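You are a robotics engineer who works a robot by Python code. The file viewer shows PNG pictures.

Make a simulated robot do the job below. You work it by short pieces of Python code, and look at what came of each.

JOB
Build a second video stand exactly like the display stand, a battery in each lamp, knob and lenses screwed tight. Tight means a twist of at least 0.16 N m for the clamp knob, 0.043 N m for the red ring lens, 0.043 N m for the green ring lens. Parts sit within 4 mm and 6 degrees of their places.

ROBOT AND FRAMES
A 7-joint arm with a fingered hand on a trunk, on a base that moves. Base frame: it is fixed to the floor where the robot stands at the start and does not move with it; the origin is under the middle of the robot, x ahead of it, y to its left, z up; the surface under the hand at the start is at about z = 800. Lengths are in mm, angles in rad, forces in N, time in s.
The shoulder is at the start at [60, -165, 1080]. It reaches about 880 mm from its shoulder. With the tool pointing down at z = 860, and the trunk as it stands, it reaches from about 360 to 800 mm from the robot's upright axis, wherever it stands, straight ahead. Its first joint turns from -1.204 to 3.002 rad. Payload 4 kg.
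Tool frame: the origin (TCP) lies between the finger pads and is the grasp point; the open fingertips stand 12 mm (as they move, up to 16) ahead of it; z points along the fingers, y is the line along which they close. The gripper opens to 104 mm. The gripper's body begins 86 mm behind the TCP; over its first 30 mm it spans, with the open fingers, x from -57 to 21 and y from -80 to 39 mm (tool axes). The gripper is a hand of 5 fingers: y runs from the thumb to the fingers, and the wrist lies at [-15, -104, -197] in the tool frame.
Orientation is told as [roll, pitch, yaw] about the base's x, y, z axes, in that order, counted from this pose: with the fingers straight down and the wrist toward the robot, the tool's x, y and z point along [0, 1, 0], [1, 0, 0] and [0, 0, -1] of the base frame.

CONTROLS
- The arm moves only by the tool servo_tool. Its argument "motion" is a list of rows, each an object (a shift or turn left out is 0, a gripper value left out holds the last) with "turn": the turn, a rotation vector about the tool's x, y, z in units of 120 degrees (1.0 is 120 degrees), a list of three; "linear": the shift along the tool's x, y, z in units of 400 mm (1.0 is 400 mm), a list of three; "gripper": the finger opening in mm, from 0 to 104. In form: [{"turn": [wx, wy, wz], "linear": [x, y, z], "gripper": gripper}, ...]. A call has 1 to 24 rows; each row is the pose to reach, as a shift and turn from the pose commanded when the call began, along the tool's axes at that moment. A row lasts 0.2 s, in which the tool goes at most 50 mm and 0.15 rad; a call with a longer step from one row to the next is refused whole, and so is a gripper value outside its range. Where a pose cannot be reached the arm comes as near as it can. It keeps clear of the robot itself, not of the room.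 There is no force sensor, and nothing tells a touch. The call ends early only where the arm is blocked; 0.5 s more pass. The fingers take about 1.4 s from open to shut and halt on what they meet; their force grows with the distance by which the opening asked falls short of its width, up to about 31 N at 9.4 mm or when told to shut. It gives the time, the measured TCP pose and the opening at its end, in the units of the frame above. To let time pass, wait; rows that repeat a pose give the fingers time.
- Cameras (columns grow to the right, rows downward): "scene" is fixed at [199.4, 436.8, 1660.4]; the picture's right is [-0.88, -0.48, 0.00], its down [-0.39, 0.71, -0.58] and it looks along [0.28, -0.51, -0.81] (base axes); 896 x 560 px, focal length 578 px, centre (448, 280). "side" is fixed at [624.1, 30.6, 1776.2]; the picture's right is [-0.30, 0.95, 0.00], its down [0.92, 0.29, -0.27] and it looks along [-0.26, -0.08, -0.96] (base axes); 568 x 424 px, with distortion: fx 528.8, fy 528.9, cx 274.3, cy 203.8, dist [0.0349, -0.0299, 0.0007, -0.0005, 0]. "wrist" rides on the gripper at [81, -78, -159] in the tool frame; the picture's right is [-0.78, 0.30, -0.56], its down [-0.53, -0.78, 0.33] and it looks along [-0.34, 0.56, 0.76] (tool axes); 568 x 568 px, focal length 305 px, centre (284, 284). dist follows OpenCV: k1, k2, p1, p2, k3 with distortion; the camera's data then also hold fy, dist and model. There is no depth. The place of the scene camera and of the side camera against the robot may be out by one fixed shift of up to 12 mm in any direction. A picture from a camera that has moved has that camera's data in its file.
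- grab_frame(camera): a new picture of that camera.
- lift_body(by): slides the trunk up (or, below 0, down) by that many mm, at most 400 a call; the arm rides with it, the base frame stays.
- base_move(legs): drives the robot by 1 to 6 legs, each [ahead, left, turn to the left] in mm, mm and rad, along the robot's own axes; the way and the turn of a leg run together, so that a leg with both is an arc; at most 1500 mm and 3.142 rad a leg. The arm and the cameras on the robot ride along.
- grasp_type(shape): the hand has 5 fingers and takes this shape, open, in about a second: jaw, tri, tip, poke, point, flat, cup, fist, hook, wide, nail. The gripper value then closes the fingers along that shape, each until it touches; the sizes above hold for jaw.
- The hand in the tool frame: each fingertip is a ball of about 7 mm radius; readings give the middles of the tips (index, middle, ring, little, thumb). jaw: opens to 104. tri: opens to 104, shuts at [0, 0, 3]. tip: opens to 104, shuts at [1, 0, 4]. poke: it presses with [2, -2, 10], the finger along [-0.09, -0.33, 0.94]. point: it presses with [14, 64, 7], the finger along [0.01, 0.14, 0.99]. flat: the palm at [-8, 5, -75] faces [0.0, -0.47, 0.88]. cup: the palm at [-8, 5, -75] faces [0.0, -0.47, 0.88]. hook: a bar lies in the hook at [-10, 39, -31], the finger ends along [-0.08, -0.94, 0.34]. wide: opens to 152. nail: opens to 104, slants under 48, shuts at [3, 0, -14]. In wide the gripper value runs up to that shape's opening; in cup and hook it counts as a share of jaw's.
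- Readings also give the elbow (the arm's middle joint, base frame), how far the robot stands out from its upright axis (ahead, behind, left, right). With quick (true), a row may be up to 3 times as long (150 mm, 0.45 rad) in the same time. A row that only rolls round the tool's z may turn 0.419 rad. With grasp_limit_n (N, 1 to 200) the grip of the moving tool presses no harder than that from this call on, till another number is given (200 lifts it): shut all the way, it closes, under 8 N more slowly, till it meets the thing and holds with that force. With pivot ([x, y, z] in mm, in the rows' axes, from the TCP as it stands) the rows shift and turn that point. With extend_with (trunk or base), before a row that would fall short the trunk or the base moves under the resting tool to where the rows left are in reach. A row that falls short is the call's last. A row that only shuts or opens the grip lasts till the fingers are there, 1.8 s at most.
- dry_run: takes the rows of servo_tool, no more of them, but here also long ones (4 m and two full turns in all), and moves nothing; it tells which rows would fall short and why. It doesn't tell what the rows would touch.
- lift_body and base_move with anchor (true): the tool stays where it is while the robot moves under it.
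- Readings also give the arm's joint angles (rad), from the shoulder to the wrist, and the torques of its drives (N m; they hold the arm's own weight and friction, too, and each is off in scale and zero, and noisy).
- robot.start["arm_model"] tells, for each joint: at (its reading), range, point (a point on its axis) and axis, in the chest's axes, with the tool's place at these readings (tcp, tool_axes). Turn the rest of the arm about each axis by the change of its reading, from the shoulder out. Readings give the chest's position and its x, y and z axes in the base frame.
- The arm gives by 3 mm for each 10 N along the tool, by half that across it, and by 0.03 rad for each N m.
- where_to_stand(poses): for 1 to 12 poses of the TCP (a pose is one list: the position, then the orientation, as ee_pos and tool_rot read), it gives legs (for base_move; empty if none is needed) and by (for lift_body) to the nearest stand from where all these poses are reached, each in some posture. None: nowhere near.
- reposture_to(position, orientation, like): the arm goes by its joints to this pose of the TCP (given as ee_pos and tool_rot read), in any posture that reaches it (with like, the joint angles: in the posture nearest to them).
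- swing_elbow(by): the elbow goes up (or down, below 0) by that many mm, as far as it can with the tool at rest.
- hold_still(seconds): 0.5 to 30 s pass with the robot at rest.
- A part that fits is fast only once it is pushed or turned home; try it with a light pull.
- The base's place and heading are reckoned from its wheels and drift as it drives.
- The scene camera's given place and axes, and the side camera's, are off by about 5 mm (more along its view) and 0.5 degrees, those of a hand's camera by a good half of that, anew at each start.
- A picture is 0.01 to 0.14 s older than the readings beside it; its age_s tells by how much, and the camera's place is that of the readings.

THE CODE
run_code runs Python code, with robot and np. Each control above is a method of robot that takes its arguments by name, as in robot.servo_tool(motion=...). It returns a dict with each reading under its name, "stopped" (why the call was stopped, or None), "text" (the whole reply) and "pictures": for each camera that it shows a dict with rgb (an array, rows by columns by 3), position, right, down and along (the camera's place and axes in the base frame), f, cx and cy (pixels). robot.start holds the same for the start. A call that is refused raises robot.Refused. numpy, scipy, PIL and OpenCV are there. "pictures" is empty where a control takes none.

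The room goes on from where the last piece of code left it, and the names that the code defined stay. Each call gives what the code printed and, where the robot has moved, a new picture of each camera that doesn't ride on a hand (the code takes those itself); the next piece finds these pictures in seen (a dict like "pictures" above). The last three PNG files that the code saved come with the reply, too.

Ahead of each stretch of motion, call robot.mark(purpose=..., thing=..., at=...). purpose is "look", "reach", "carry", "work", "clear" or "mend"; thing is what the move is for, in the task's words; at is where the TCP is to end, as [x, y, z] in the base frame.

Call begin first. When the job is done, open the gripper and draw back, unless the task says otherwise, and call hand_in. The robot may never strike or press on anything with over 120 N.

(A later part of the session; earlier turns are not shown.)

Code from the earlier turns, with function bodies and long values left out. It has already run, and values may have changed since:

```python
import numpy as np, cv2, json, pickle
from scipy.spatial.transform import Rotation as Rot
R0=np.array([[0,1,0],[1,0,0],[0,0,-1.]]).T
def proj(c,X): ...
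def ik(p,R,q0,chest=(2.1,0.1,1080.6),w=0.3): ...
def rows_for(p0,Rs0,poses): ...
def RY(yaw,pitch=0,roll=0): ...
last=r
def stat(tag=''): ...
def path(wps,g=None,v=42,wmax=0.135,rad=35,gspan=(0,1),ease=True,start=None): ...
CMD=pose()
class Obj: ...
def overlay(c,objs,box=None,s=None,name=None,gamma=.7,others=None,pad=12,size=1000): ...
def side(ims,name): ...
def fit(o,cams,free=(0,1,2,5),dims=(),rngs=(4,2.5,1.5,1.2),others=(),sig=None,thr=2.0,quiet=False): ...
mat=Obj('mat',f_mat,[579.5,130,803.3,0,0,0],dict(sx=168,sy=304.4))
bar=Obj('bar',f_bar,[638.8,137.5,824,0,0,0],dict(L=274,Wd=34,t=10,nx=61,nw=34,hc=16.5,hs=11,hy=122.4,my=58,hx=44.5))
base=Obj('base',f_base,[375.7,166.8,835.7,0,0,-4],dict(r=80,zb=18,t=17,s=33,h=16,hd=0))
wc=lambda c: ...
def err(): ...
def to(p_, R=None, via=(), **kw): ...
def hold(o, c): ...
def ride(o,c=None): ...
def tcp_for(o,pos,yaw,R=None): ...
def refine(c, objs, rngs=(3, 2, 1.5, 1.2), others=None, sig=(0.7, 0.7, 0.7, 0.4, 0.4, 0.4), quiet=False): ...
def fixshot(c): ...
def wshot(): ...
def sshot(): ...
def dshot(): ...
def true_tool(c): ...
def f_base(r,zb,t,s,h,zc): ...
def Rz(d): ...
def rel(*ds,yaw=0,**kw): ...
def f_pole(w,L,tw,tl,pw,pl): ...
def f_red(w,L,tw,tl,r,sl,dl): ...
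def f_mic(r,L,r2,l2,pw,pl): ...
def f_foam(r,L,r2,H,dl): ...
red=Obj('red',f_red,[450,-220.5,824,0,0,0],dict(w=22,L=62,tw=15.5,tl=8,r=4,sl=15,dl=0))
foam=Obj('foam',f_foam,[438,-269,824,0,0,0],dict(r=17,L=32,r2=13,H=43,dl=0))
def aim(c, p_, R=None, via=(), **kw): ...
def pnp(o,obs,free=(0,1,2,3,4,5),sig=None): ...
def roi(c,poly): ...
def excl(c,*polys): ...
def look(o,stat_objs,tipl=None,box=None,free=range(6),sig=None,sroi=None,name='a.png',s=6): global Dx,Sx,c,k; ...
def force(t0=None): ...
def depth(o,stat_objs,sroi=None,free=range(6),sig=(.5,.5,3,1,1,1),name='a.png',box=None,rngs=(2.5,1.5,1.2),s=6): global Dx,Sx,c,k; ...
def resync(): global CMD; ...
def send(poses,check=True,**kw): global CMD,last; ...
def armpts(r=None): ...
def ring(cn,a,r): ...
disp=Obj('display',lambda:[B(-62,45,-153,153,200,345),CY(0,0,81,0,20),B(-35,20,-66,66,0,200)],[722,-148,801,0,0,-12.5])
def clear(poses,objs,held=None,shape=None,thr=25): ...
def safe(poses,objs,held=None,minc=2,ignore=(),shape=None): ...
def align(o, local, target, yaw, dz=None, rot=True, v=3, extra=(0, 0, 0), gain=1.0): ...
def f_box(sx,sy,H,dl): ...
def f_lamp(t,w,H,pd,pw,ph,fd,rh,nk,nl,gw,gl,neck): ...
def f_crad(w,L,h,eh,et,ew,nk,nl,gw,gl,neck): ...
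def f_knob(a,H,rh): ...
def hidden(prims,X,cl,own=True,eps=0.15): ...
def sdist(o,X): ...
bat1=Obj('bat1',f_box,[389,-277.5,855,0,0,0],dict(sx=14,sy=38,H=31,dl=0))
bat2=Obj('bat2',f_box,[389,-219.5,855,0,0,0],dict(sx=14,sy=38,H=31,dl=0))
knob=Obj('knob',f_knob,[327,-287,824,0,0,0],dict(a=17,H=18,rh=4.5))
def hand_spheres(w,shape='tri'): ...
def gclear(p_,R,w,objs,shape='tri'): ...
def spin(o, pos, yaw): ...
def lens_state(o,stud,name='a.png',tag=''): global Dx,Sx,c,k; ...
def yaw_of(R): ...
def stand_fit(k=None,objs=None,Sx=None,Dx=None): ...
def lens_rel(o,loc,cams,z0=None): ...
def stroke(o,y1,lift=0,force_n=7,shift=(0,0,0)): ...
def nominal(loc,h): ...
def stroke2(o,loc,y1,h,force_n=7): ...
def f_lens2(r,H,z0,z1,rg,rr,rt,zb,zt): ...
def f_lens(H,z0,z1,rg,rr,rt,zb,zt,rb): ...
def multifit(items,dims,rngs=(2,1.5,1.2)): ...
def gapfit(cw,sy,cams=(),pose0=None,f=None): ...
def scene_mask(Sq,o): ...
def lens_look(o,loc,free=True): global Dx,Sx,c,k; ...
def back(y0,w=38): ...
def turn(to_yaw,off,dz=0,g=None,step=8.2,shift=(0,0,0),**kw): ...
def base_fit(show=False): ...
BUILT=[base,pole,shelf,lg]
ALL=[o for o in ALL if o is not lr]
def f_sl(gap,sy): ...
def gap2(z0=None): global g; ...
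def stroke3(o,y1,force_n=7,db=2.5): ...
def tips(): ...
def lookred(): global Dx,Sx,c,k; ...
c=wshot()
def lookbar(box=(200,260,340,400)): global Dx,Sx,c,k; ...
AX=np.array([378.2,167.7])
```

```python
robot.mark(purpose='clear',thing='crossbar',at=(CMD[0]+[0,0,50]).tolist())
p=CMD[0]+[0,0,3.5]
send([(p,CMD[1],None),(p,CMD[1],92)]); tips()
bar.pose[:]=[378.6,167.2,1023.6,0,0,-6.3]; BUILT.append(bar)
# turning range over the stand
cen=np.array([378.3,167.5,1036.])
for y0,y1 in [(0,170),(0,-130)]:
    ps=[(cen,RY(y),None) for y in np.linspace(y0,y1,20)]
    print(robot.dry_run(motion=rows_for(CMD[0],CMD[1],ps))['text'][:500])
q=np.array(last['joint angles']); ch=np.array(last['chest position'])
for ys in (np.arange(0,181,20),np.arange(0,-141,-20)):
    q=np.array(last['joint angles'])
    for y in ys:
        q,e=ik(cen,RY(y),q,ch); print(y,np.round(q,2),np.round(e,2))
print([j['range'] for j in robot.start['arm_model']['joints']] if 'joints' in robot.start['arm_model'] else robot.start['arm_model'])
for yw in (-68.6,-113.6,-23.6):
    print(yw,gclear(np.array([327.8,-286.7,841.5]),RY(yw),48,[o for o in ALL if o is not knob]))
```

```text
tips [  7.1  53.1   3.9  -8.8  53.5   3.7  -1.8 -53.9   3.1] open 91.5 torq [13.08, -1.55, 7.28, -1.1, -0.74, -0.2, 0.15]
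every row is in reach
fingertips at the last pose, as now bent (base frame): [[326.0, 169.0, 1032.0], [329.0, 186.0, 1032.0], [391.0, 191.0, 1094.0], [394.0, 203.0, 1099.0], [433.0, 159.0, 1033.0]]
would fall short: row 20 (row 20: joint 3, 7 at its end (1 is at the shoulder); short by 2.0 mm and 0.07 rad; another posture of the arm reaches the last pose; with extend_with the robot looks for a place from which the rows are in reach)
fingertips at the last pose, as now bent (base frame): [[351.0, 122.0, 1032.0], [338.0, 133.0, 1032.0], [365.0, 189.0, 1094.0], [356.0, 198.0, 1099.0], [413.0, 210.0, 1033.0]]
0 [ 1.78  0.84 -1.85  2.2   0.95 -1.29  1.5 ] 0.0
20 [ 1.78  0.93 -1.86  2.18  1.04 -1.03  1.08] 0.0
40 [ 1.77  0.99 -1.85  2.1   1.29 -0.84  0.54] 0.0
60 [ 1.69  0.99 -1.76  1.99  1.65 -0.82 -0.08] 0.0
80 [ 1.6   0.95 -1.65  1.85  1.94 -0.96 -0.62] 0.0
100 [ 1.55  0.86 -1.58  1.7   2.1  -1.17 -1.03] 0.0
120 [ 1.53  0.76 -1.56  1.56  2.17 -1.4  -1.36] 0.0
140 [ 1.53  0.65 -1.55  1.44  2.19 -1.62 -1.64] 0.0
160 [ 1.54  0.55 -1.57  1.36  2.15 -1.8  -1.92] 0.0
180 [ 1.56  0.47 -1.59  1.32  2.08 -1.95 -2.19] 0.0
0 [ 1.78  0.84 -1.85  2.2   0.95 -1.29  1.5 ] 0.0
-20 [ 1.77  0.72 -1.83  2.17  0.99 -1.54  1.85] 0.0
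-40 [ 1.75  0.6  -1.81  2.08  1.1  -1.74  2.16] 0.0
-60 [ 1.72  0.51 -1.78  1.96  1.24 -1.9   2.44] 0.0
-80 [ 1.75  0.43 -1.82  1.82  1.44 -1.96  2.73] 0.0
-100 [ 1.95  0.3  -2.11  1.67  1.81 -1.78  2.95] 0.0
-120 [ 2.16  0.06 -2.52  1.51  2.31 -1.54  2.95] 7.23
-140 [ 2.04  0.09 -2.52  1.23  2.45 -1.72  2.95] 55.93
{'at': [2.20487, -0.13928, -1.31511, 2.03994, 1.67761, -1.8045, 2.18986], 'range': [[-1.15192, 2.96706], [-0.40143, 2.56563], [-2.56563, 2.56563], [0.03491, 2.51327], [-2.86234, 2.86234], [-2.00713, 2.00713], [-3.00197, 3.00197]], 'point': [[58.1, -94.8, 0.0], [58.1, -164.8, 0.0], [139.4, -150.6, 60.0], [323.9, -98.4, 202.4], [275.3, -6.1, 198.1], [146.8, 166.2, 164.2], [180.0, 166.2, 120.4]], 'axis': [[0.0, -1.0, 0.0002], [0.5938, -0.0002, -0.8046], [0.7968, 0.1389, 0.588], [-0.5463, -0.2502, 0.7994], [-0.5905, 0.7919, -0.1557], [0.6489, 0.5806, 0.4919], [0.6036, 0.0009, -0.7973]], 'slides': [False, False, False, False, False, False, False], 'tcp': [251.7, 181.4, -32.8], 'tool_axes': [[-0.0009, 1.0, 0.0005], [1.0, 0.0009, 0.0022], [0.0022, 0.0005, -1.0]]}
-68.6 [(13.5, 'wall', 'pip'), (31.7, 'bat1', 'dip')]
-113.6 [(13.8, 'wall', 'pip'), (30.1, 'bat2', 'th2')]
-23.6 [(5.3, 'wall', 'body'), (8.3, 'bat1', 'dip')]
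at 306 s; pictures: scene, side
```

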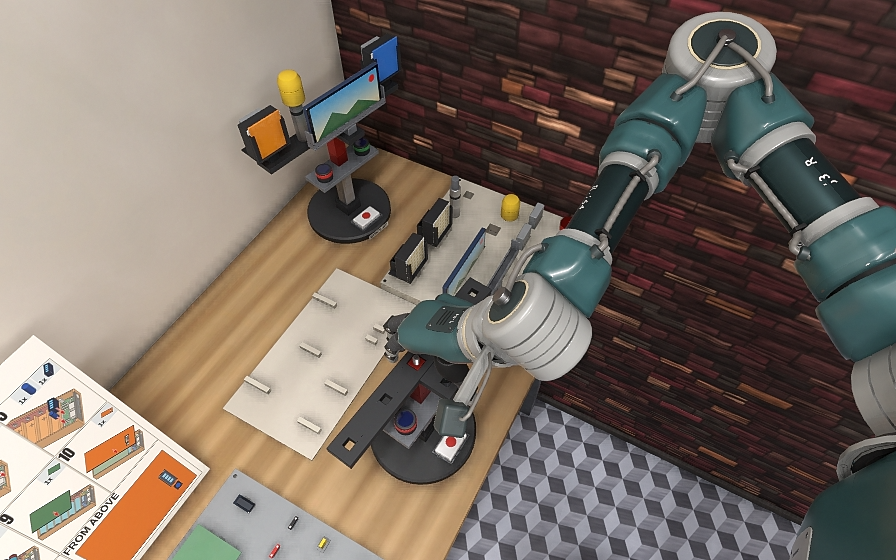

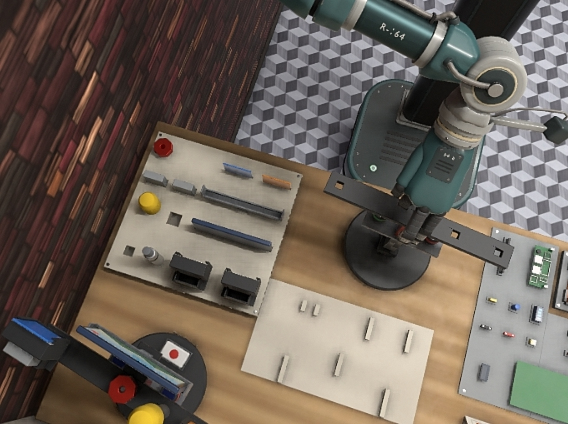

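```python
p0=CMD[0].copy(); RK=RY(-68.6); GK=np.array([327.83,-286.71,842.0])-RK@np.array([0,-1.0,0])
ps=path([(p0+[0,0,50],CMD[1]),(np.array([360,20,1070.]),RY(-25)),(GK+[0,25,125],RK),(GK+[0,0,70],RK),(GK+[0,0,26],RK)],g=46,gspan=(0.2,0.8))
safe(ps,ALL+BUILT+[disp],minc=2)
robot.mark(purpose='reach',thing='clamp knob',at=GK.tolist())
send(ps); stat(); tips()
c=wshot(); k=refine(c,[knob,bat1,bat2,foam],others=ALL); tt=true_tool(c); print(tt[0],CMD[0], tt[1].T@(knob.w([0,0,12.5])-tt[0]))
Sx=sshot(); Sx['cam']='scene'; Dx=dshot(); Dx['cam']='side'
overlay(k,[knob,bat1,bat2,foam],(100,200,380,480),3,'a.png')
b2=Obj('bar',bar.f,bar.pose,dict(bar.dims)); fit(b2,[Sx,Dx],free=range(6),rngs=(4,2.5,1.5,1.2),others=[red],sig=[1,1,1,2,2,3])
```

```text
16 rows; clearance {'red': (15.2, 'tip', 0), 'bar': (5.8, 'tip', 0), 'wall': (13.1, 'pip', 14), 'knob': (18.1, 'th', 15)}
 t 310.1 pos [ 327.2 -285.8  869. ] rpy [ -0.17  -0.06 -68.64] | meas-cmd [-0.99  1.84  1.  ] [-0.12  0.14 -0.04] | open 44.5 elbow [0.5, -242.6, 1232.4]
   tips [  7.7  28.8   4.   -8.   29.1   4.    0.2 -30.5   3. ] open 44.5 torq [6.86, 1.28, 6.45, -2.56, -0.82, -0.49, 0.21]
dp [-0.66  0.91  0.05  0.02  0.11  0.08] [('knob', 162), ('bat1', 215), ('bat2', 215), ('foam', 199)]
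[ 326.98 -285.74  868.35] [ 328.19 -287.64  868.  ] [ 0.57  1.21 26.3 ]
bar [ 377.83  168.11 1025.67    0.08    0.17   -6.72] {'L': 279.37, 'Wd': 33.65, 't': 9.7, 'nx': 59.7, 'nw': 33.84, 'hc': 16.31, 'hs': 10.45, 'hy': 121.93, 'my': 57.97, 'hx': 43.95} sd [0.06 0.09 0.17 0.11 0.37 0.05] [('sc', 369, 0.14), ('si', 289, 0.22)]
at 310 s; pictures: scene, side, a.png
```

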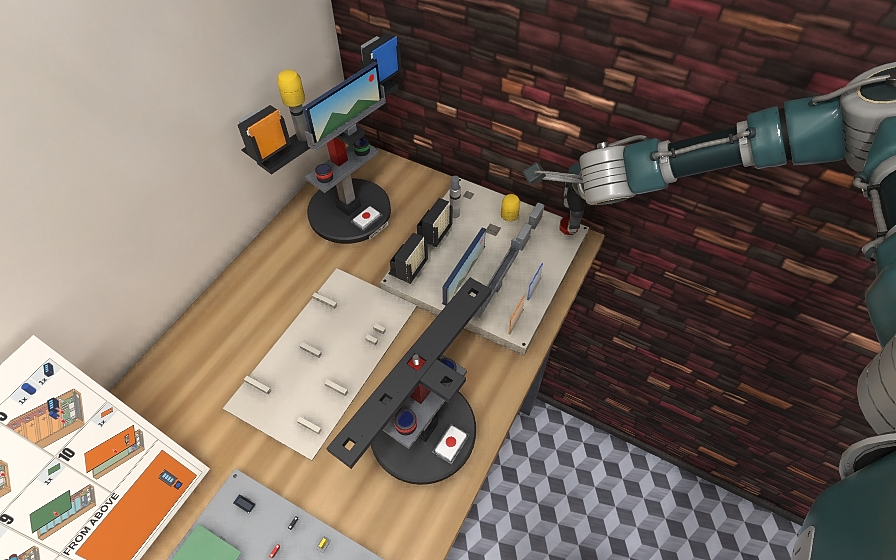

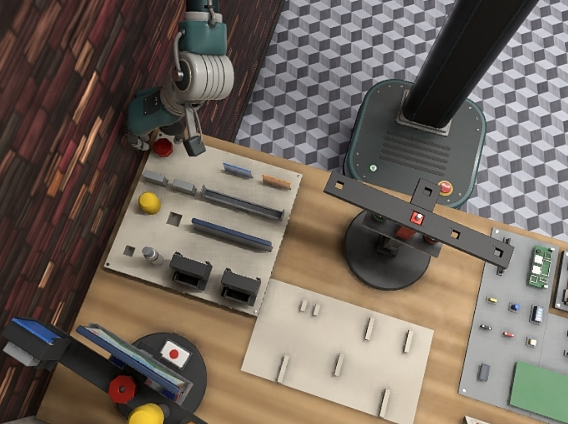

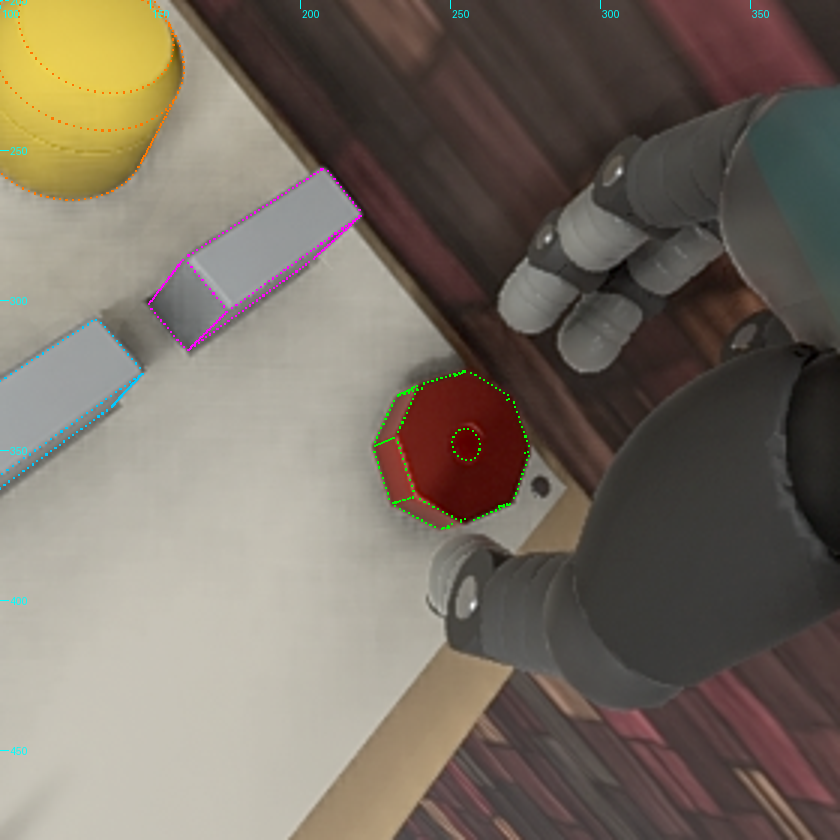

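```python
aim(c,GK+[0,0,-0.6],RK,v=12); 
c=wshot(); k=refine(c,[knob,bat1,bat2,foam],others=ALL); tt=true_tool(c); e=tt[1].T@(knob.w([0,0,12.5])-tt[0]); print(tt[0],CMD[0], e)
d=tt[1]@(e-np.array([0,-1,-1.0])); print(d); d=d if np.linalg.norm(d)>1 else d*0
p=CMD[0]+d
send([(p,CMD[1],40),(p,CMD[1],0),(p,CMD[1],0)],grasp_limit_n=10); tips()
c=wshot(); k=refine(c,[bat1,bat2,foam],others=ALL); fit(knob,[k],free=range(6),rngs=(3,2,1.5,1.2),sig=[1]*3+[2]*3); hold(knob,c)
i1=overlay(k,[knob],(210,280,330,400),5)
robot.mark(purpose='carry',thing='clamp knob',at=[378.,167.6,1040.])
rel((0,0,8),(0,0,40),v=12); tips()
c=wshot(); Sx=sshot(); Sx['cam']='scene'; Dx=dshot(); Dx['cam']='side'; k=refine(c,[bat1,bat2,foam],others=ALL); ride(knob,c)
fit(knob,[k],free=range(6),rngs=(3,2,1.5,1.2),sig=[1]*3+[2]*3); hold(knob,c)
side([i1,overlay(k,[knob],(210,280,330,400),5),overlay(Sx,[knob],(545,185,605,245),10)],'a.png')
```

```text
t 311.4 pos [ 329.7 -286.5  842.6] rpy [ -0.17  -0.4  -68.41] | meas-cmd [0.29 3.04 1.55] [-0.55  0.28  0.27] | open 45.6 elbow [20.2, -236.7, 1224.7]
dp [-0.99  0.26 -0.79 -1.74  0.34 -0.77] [('knob', 132), ('bat1', 173), ('bat2', 188), ('foam', 179)]
[ 329.46 -286.62  841.46] [ 329.41 -289.54  841.05] [-1.58 -0.47 -0.58]
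[-1.29 -1.07 -0.38]
   tips [  8.7  22.1   3.7  -8.2  22.2   3.2   1.7 -22.6   1.9] open 31.4 torq [7.41, 3.41, 5.77, -1.7, -0.44, -0.81, 0.2]
dp [-0.3  -0.23 -3.39 -0.48 -0.91 -0.16] [('bat1', 214), ('bat2', 152), ('foam', 205)]
knob [ 329.33 -288.28  829.76    3.11   -0.45   17.8 ] {'a': 16.35, 'H': 12.48, 'rh': 3.62} sd [0.18 0.4  0.58 0.81 0.61 0.61] [('wr', 139, 0.14)]
in hand knob [ 0.78 -1.79  7.91] [ 3.82  0.55 86.75]
 t 313.9 pos [ 327.2 -289.7  879. ] rpy [  0.29   0.23 -68.93] | meas-cmd [-0.92  0.91 -1.67] [ 0.21  0.09 -0.25] | open 31.1 elbow [-4.6, -239.5, 1231.5]
   tips [  8.8  21.1   4.7  -8.7  22.4   2.7   0.4 -21.4   2.4] open 31.1 torq [8.33, 2.05, 8.06, -2.21, -1.03, -0.56, 0.15]
dp [-1.77  1.01 -3.55 -1.29 -2.18 -0.03] [('bat1', 206), ('bat2', 214), ('foam', 191)]
knob [ 325.74 -287.51  867.37    2.37   -2.04   16.26] {'a': 16.35, 'H': 12.48, 'rh': 3.62} sd [0.23 0.41 0.58 0.7  0.73 0.58] [('wr', 136, 0.18)]
in hand knob [ 0.45 -1.77  7.93] [ 4.01 -0.11 85.17]
at 314 s; pictures: scene, side, a.png
```

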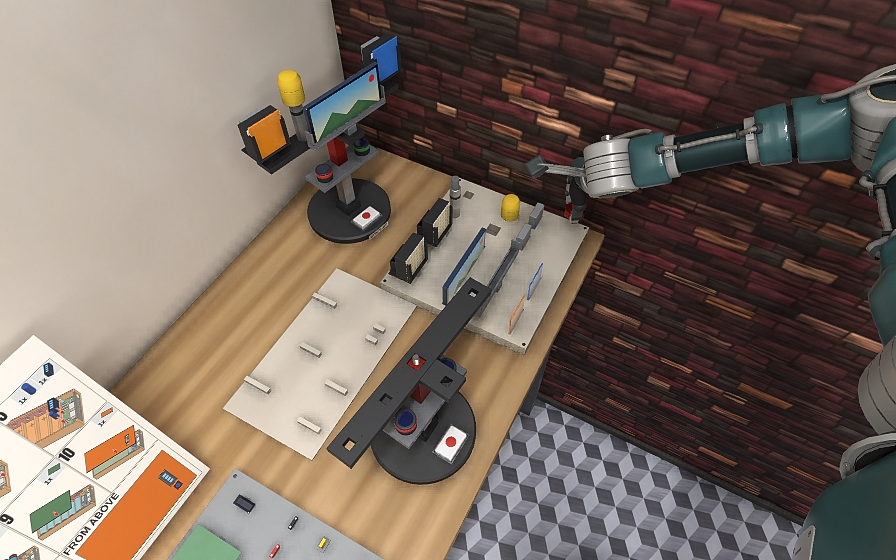

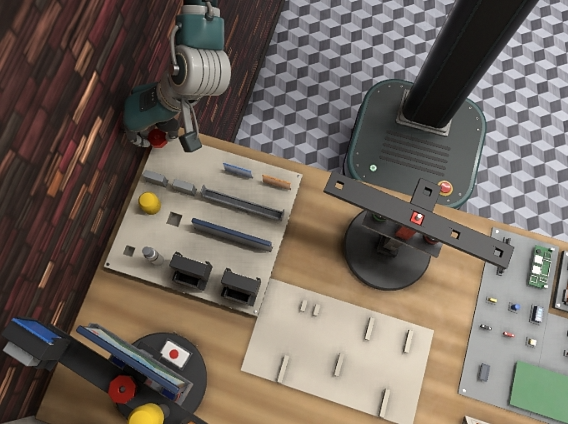

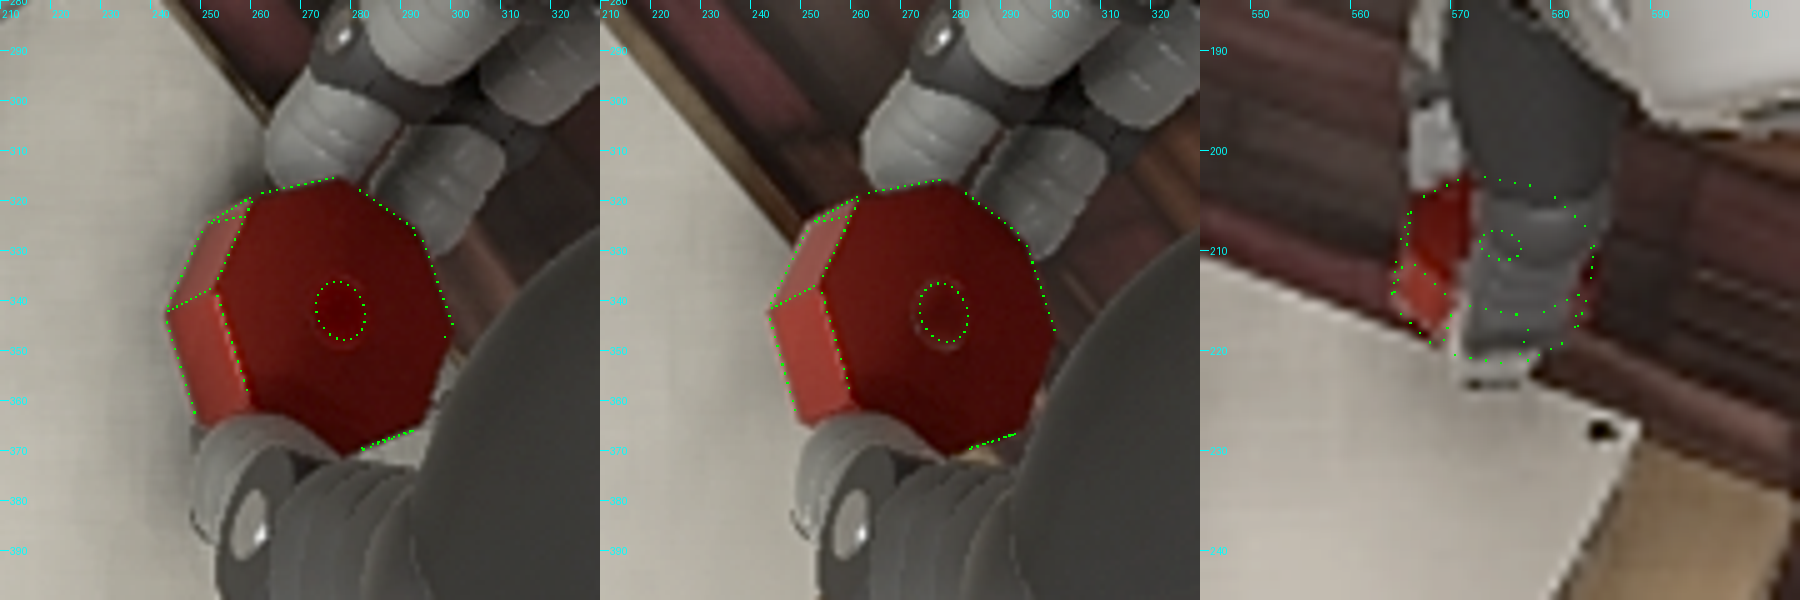

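```python
ALL.remove(knob)
bar.pose[:]=[378.2,167.7,1024.3,0,0,-6.6]
p0=CMD[0].copy()
pT,RT=spin(knob,[378.2,167.7,1036.3+5.5+9],66)
ps=path([(np.array([345,-235,1010.]),RY(-55)),(np.array([385,-20,1095.]),RY(10)),(pT+[0,-10,26],RT),(pT,RT)])
safe(ps,ALL+BUILT+[disp],knob)
send(ps); stat(); tips()
c=wshot(); Sx=sshot(); Sx['cam']='scene'; Dx=dshot(); Dx['cam']='side'
ride(knob,c); k=refine(c,[bar,red,base,mat],others=BUILT+[knob,mat]); ride(knob,c)
fit(knob,[k],free=range(6),rngs=(3,2,1.5,1.2),sig=[1]*3+[2]*3)
side([overlay(k,[knob,bar,red],(180,270,340,430),5),overlay(Sx,[knob,bar,red],(385,320,445,380),13)],'a.png')
```

```text
21 rows; clearance {'wall': (15.6, 'body', 0), 'red': (17.8, 'th', 20), 'bar': (21.4, 'th', 20)}
 t 318.6 pos [ 379.2  168.9 1058.8] rpy [-0.11 -4.18 65.95] | meas-cmd [ 0.15  0.25 -0.04] [ 0.32  0.22 -0.04] | open 31.1 elbow [137.6, -185.7, 1235.9]
   tips [  8.8  21.1   4.7  -8.5  22.    2.1   0.4 -21.4   2.4] open 31.1 torq [12.36, -0.29, 8.48, -0.08, 0.15, 0.84, 0.21]
dp [ 1.34  0.11 -0.91 -0.03 -0.02  0.14] [('bar', 399), ('red', 28), ('base', 132), ('mat', 45)]
knob [ 381.01  169.94 1047.7    -2.39    2.26  152.3 ] {'a': 16.35, 'H': 12.48, 'rh': 3.62} sd [0.48 0.3  0.67 0.85 0.63 0.64] [('wr', 133, 0.16)]
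at 319 s; pictures: scene, side, a.png
```

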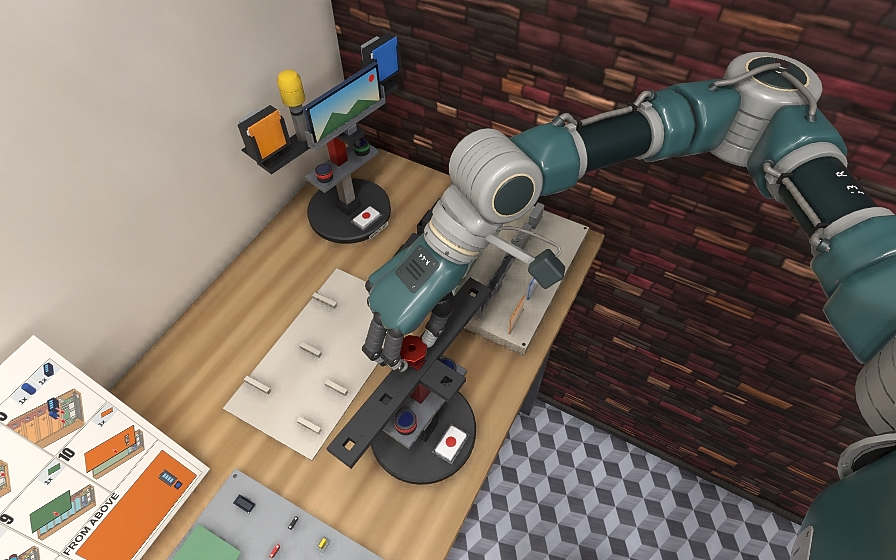

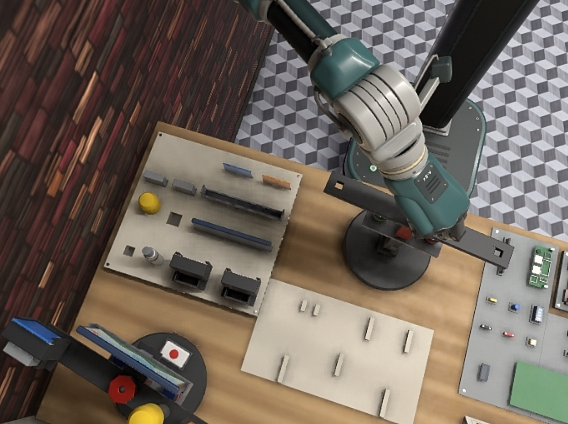

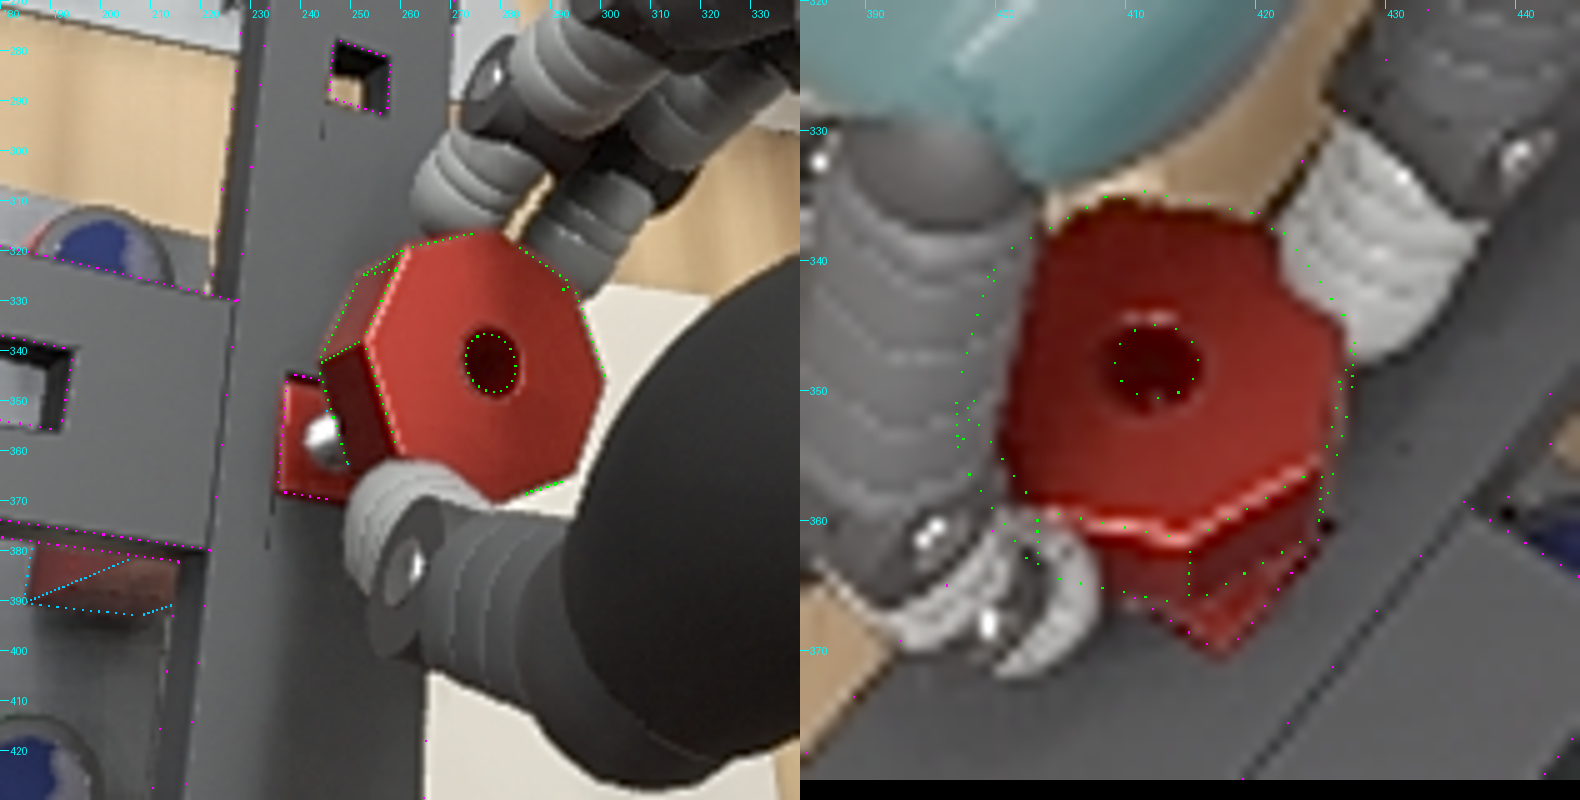

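```python
Sk=roi(Sx,[(404,335),(421,334),(421,342),(427,349),(428,359),(424,362),(413,366.5),(409,366),(408,358),(400,359),(399,354)])
kk=Obj('knob',f_knob,knob.pose,dict(knob.dims))
fit(kk,[k,Sk],free=range(6),dims=('a','H','rh'),rngs=(2,1.5,1.2),sig=[3]*3+[4]*3+[1,1,1])
b2=Obj('bar',bar.f,bar.pose,dict(bar.dims)); Sb=excl(Sx,[(355,370),(365,280),(440,200),(500,230),(465,290),(440,345),(425,362),(400,375)]); fit(b2,[Sb],free=(0,1,5),rngs=(2,1.5,1.2),others=[red])
tt=true_tool(c); print(tt[0], tt[1].T@(kk.pose[:3]-tt[0]), np.degrees(Rot.from_matrix(R0@tt[1].T@kk.Rt()[0]).as_euler('xyz')))
side([overlay(k,[kk,bar,red],(220,300,320,400),8),overlay(Sx,[kk,bar,red],(385,320,445,380),13)],'a.png')
```

```text
knob [ 381.28  170.11 1047.5    -2.01    1.87  152.81] {'a': 16.47, 'H': 12.1, 'rh': 4.27} sd [0.21 0.18 0.42 0.78 0.71 0.59 0.09 0.4  0.12] [('wr', 131, 0.15), ('sc', 69, 0.18)]
bar [ 378.17  167.54 1024.3     0.      0.     -6.72] {'L': 279.37, 'Wd': 33.65, 't': 9.7, 'nx': 59.7, 'nw': 33.84, 'hc': 16.31, 'hs': 10.45, 'hy': 121.93, 'my': 57.97, 'hx': 43.95} sd [0.08 0.1  0.06] [('sc', 316, 0.15)]
[ 380.2   170.13 1057.75] [-0.97 -0.33 10.25] [ 2.15  1.94 86.91]
at 319 s; pictures: a.png
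```

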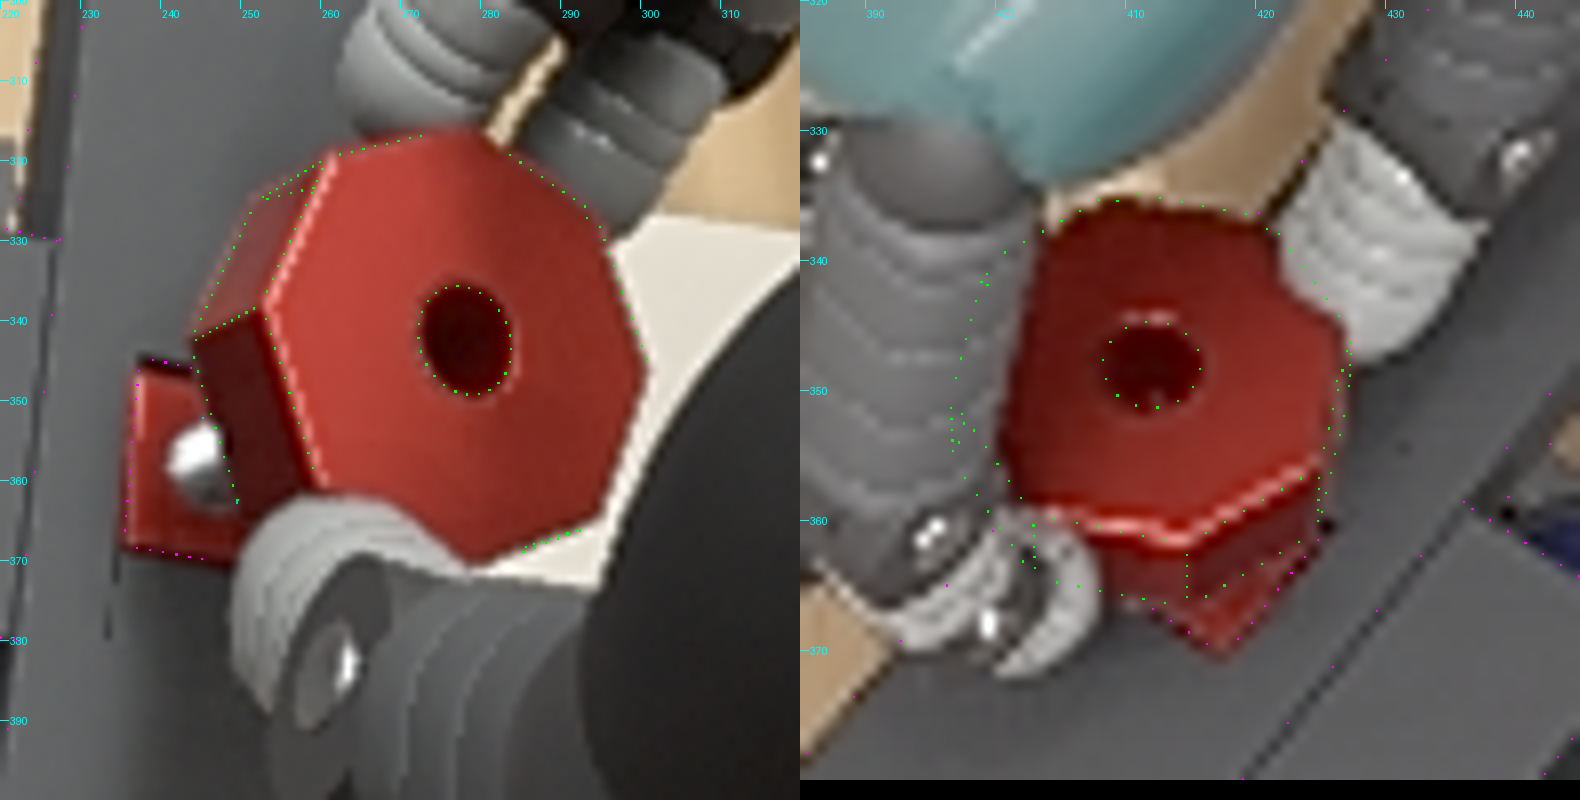

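```python
knob.pose[:]=kk.pose; knob.dims.update(kk.dims); knob.dims['H']=12.1; hold(knob,c)
AX=np.array([378.15,167.6])
align(knob,[0,0,-6],AX,knob.pose[5],[-0.5,-2.5])
def lookknob(scene=True,box=(220,300,320,400)):
    global c,k,Sx,Dx
    c=wshot(); Sx=sshot(); Sx['cam']='scene'; Dx=dshot(); Dx['cam']='side'
    ride(knob,c); k=refine(c,[bar,red,base,mat],others=BUILT+[knob,mat],quiet=True); ride(knob,c)
    cams=[k]
    if scene:
        u=np.array(proj(Sx,knob.w([0,0,12])))-[412,348]
        cams.append(roi(Sx,(np.array([(404,335),(421,334),(421,342),(427,349),(428,359),(424,362),(413,366.5),(409,366),(408,358),(400,359),(399,354)])+u).tolist()))
    fit(knob,cams,free=range(6),rngs=(3,2,1.5,1.2),sig=[1.5]*3+[2,2,3],quiet=True)
    tt=true_tool(c); print('knob',knob.pose,'hub',knob.w([0,0,-6]),'inhand',tt[1].T@(knob.pose[:3]-tt[0]),'cmd',CMD[0],'F',force()); tips()
    return side([overlay(k,[knob,bar,red],box,7),overlay(Sx,[knob,bar,red],(385,325,445,385),11)],'a.png')
TQ0=np.array(last['joint torques']); lookknob()
```

```text
in hand knob [-0.97 -0.33 10.25] [ 2.15  1.94 86.91]
correct [-2.66 -2.34  0.04] [-0.94  2.58 -0.03]
 t 319.5 pos [ 377.1  166.6 1054.8] rpy [ 1.43 -2.06 65.78] | meas-cmd [ 0.71  0.29 -1.58] [-0.05 -0.08 -0.11] | open 31.1 elbow [143.5, -184.3, 1233.6]
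knob [ 378.17  168.23 1044.54   -0.22    0.12  152.9 ] hub [ 378.19  168.24 1038.54] inhand [-0.93 -0.22 10.28] cmd [ 376.39  166.31 1056.38] F [-0. -0. -0.]
   tips [  8.8  21.1   4.7  -8.5  22.    2.1   0.4 -21.4   2.4] open 31.1 torq [12.66, -0.23, 8.89, -0.42, 0.33, 0.65, 0.11]
at 319 s; pictures: scene, side, a.png
```

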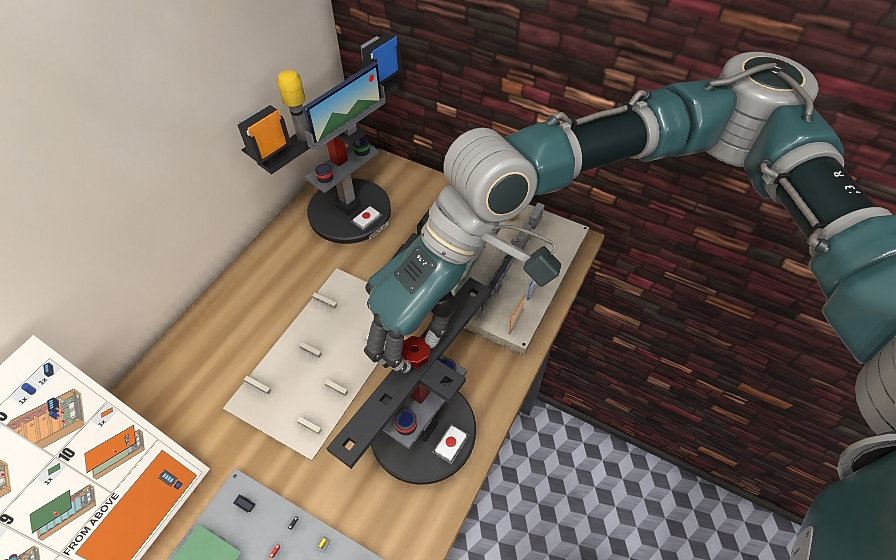

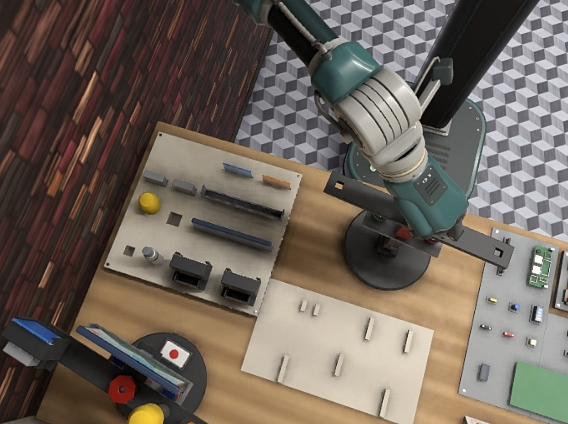

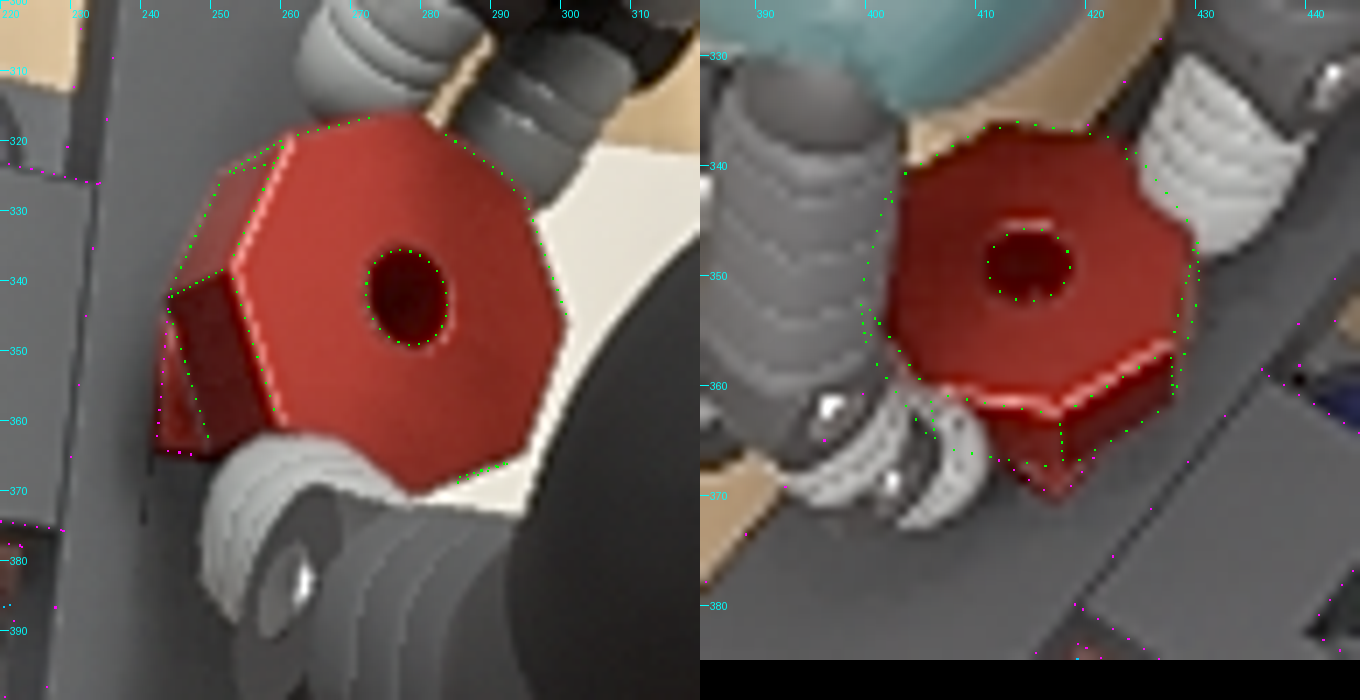

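```python
TQ0=np.array(last['joint torques']); hold(knob,c)
align(knob,[0,0,-6],AX,knob.pose[5],[-0.5,-7],rot=False,v=2); lookknob()
```

```text
in hand knob [-0.93 -0.22 10.28] [ 1.89  1.72 87.02]
correct [-0.04 -0.64  0.  ] [0. 0. 0.]
 t 320.9 pos [ 377.7  166.9 1047.5] rpy [ 1.43 -2.06 65.78] | meas-cmd [ 1.36  1.23 -1.88] [-0.05 -0.08 -0.11] | open 28.7 elbow [138.6, -184.3, 1228.9]
knob [ 378.66  167.24 1036.23   -1.3    -0.77  150.66] hub [ 378.65  167.39 1030.23] inhand [-0.66 -0.36 10.9 ] cmd [ 376.34  165.67 1049.38] F [-2.89 -1.35  0.72]
   tips [  8.8  21.1   4.7  -9.2  22.3   3.2   1.3 -20.8   2.9] open 28.7 torq [13.2, -0.86, 8.99, -1.32, 0.14, 0.76, 0.08]
at 321 s; pictures: scene, side, a.png
```

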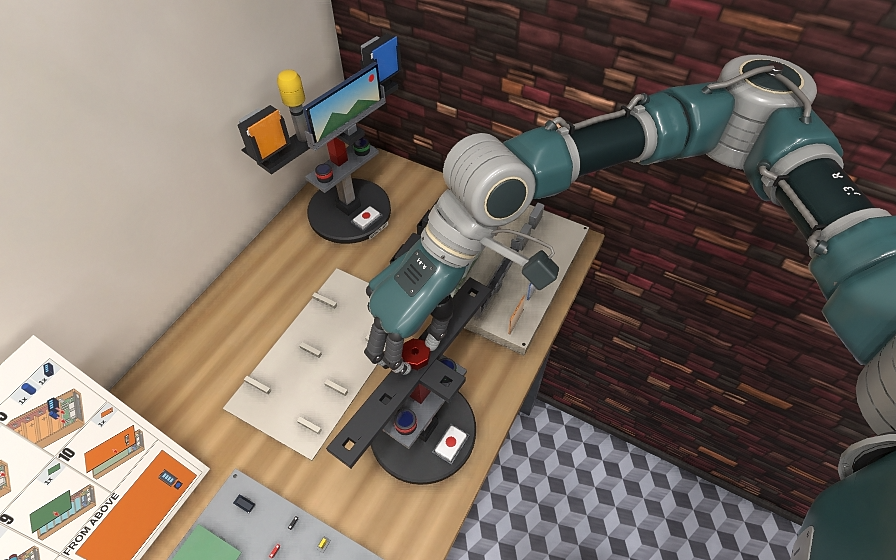

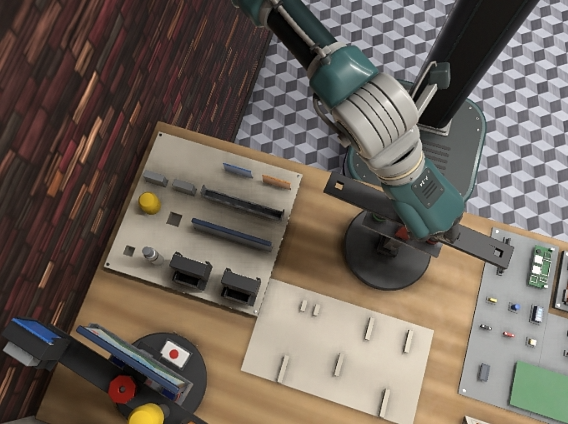

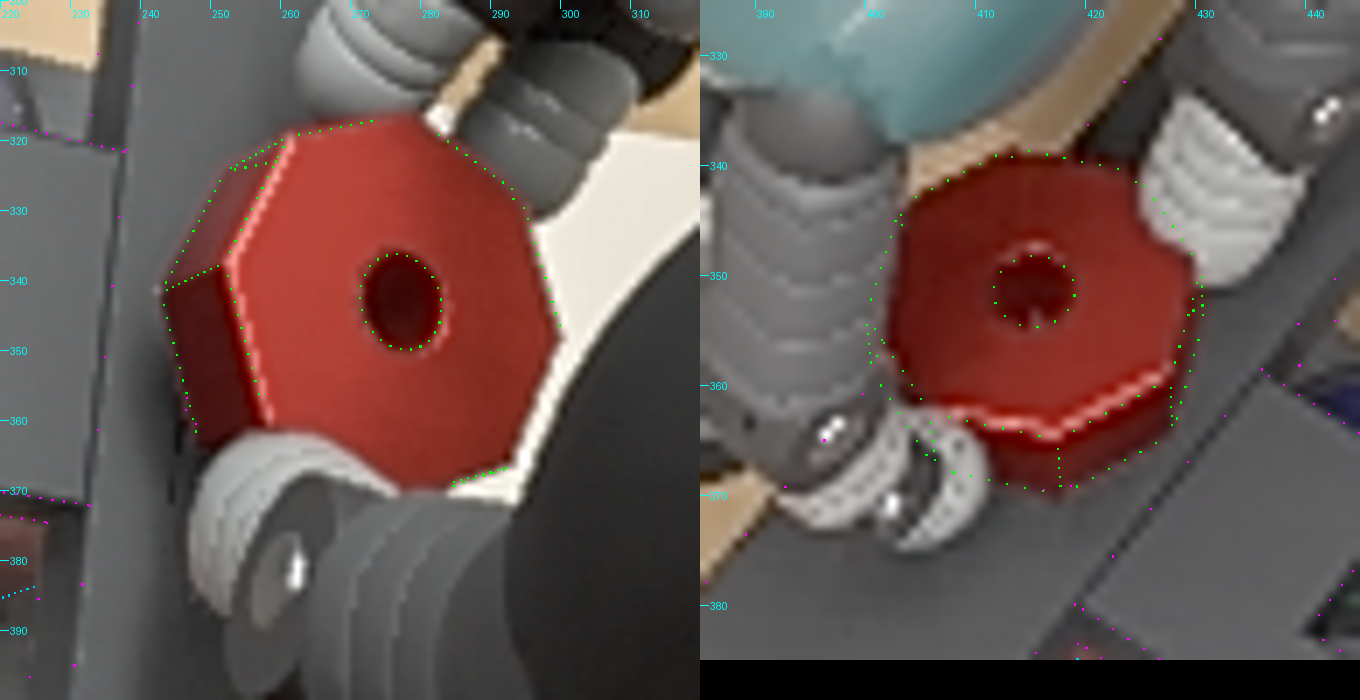

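```python
rel((-0.3,0,-5.5),v=2); lookknob()
```

```text
t 321.8 pos [ 376.9  166.4 1046.8] rpy [ 1.66 -2.18 65.89] | meas-cmd [0.86 0.73 2.92] [0.15 0.08 0.02] | open 29.1 elbow [141.4, -184.8, 1230.3]
knob [ 378.2   167.46 1035.15   -0.07    0.93  150.72] hub [ 378.29  167.42 1029.15] inhand [-0.79 -0.1  10.25] cmd [ 376.04  165.67 1043.88] F [-1.01  1.83  4.74]
   tips [  7.3  21.8   4.1  -9.2  22.3   3.2   1.3 -20.8   2.9] open 29.1 torq [10.75, 0.86, 6.99, -1.17, -0.24, 0.34, 0.01]
at 322 s; pictures: scene, side, a.png
```

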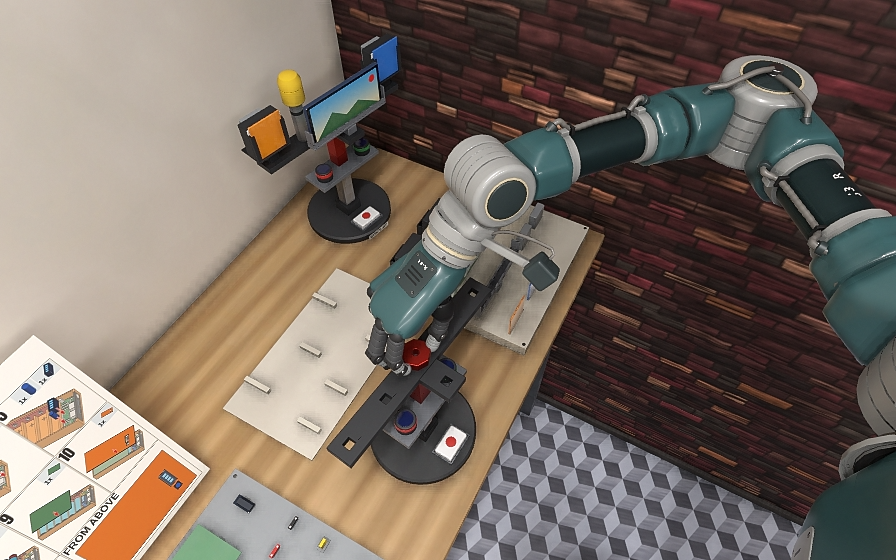

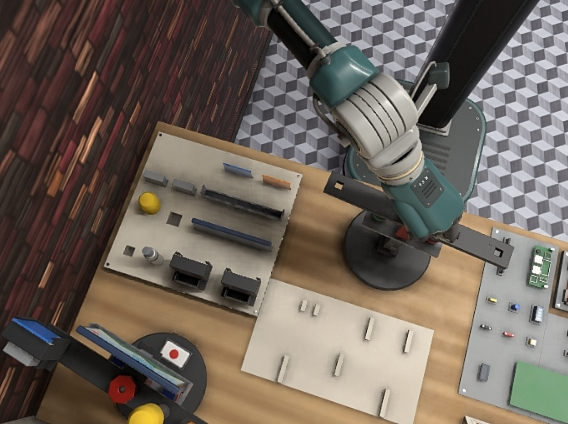

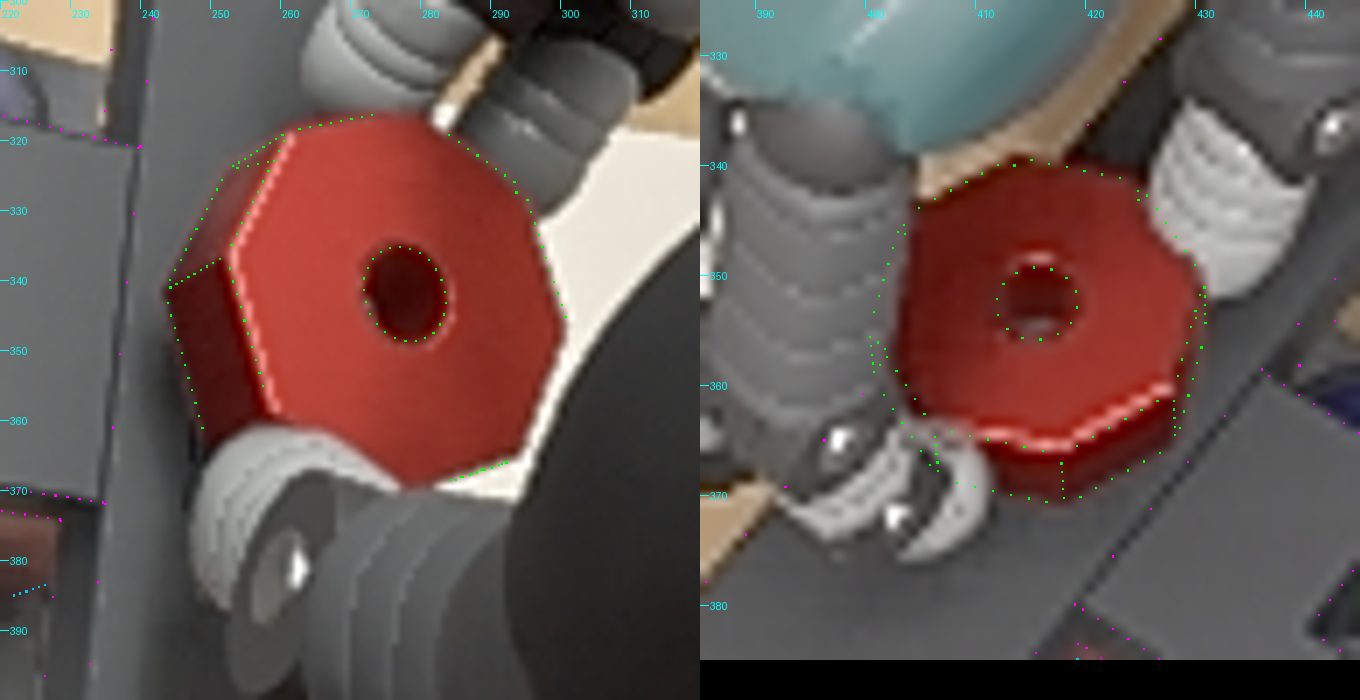

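```python
OK_=np.array([-0.6,-0.4,4.])
robot.mark(purpose='work',thing='clamp knob',at=[378.,167.6,1041.])
KZ=[knob.pose[2]]
turn(-69,OK_,dz=0.2,shift=(0.8,0.8,0),grasp_limit_n=8); tips()
c=wshot(); Sx=sshot(); Sx['cam']='scene'; Dx=dshot(); Dx['cam']='side'
knob.pose[5]-=135; knob.pose[2]-=.5; knob.pose[3:5]=0
k=refine(c,[bar,red,base,mat],others=BUILT+[knob,mat])
fit(knob,[k],free=range(6),rngs=(3,2,1.5,1.2),sig=[.5,.5,2,1,1,8]); tt=true_tool(c); print(tt[0],CMD[0],tt[1].T@(knob.pose[:3]-tt[0]))
side([overlay(k,[knob,bar,red],(200,280,340,420),5),overlay(Sx,[knob,bar,red],(385,325,445,385),11),overlay(Dx,[knob,bar,red],(390,190,450,250),11)],'a.png')
```

```text
turn t 325.9 pos [ 378.1  166.6 1044.4] rpy [  0.11  -0.06 -68.98] | meas-cmd [0.21 0.72 0.35] [-0.01 -0.13  0.02] | open 31.0 elbow [252.8, -50.4, 1290.2]
   tips [  8.   21.2   4.4  -8.3  20.9   3.3   0.1 -23.2   3.3] open 31.0 torq [13.69, -0.69, 5.27, -1.96, -0.32, -1.09, 0.2]
dp [ 0.47  0.41 -1.57  0.02 -0.11 -0.02] [('bar', 164), ('red', 9), ('base', 122), ('mat', 82)]
knob [ 378.    167.62 1034.31   -0.17   -0.58   19.31] {'a': 16.47, 'H': 12.1, 'rh': 4.27} sd [0.26 0.51 0.69 0.72 0.76 0.52] [('wr', 137, 0.16)]
[ 379.07  166.27 1042.91] [ 377.89  165.88 1044.05] [-0.54 -1.65  8.6 ]
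at 326 s; pictures: scene, side
```

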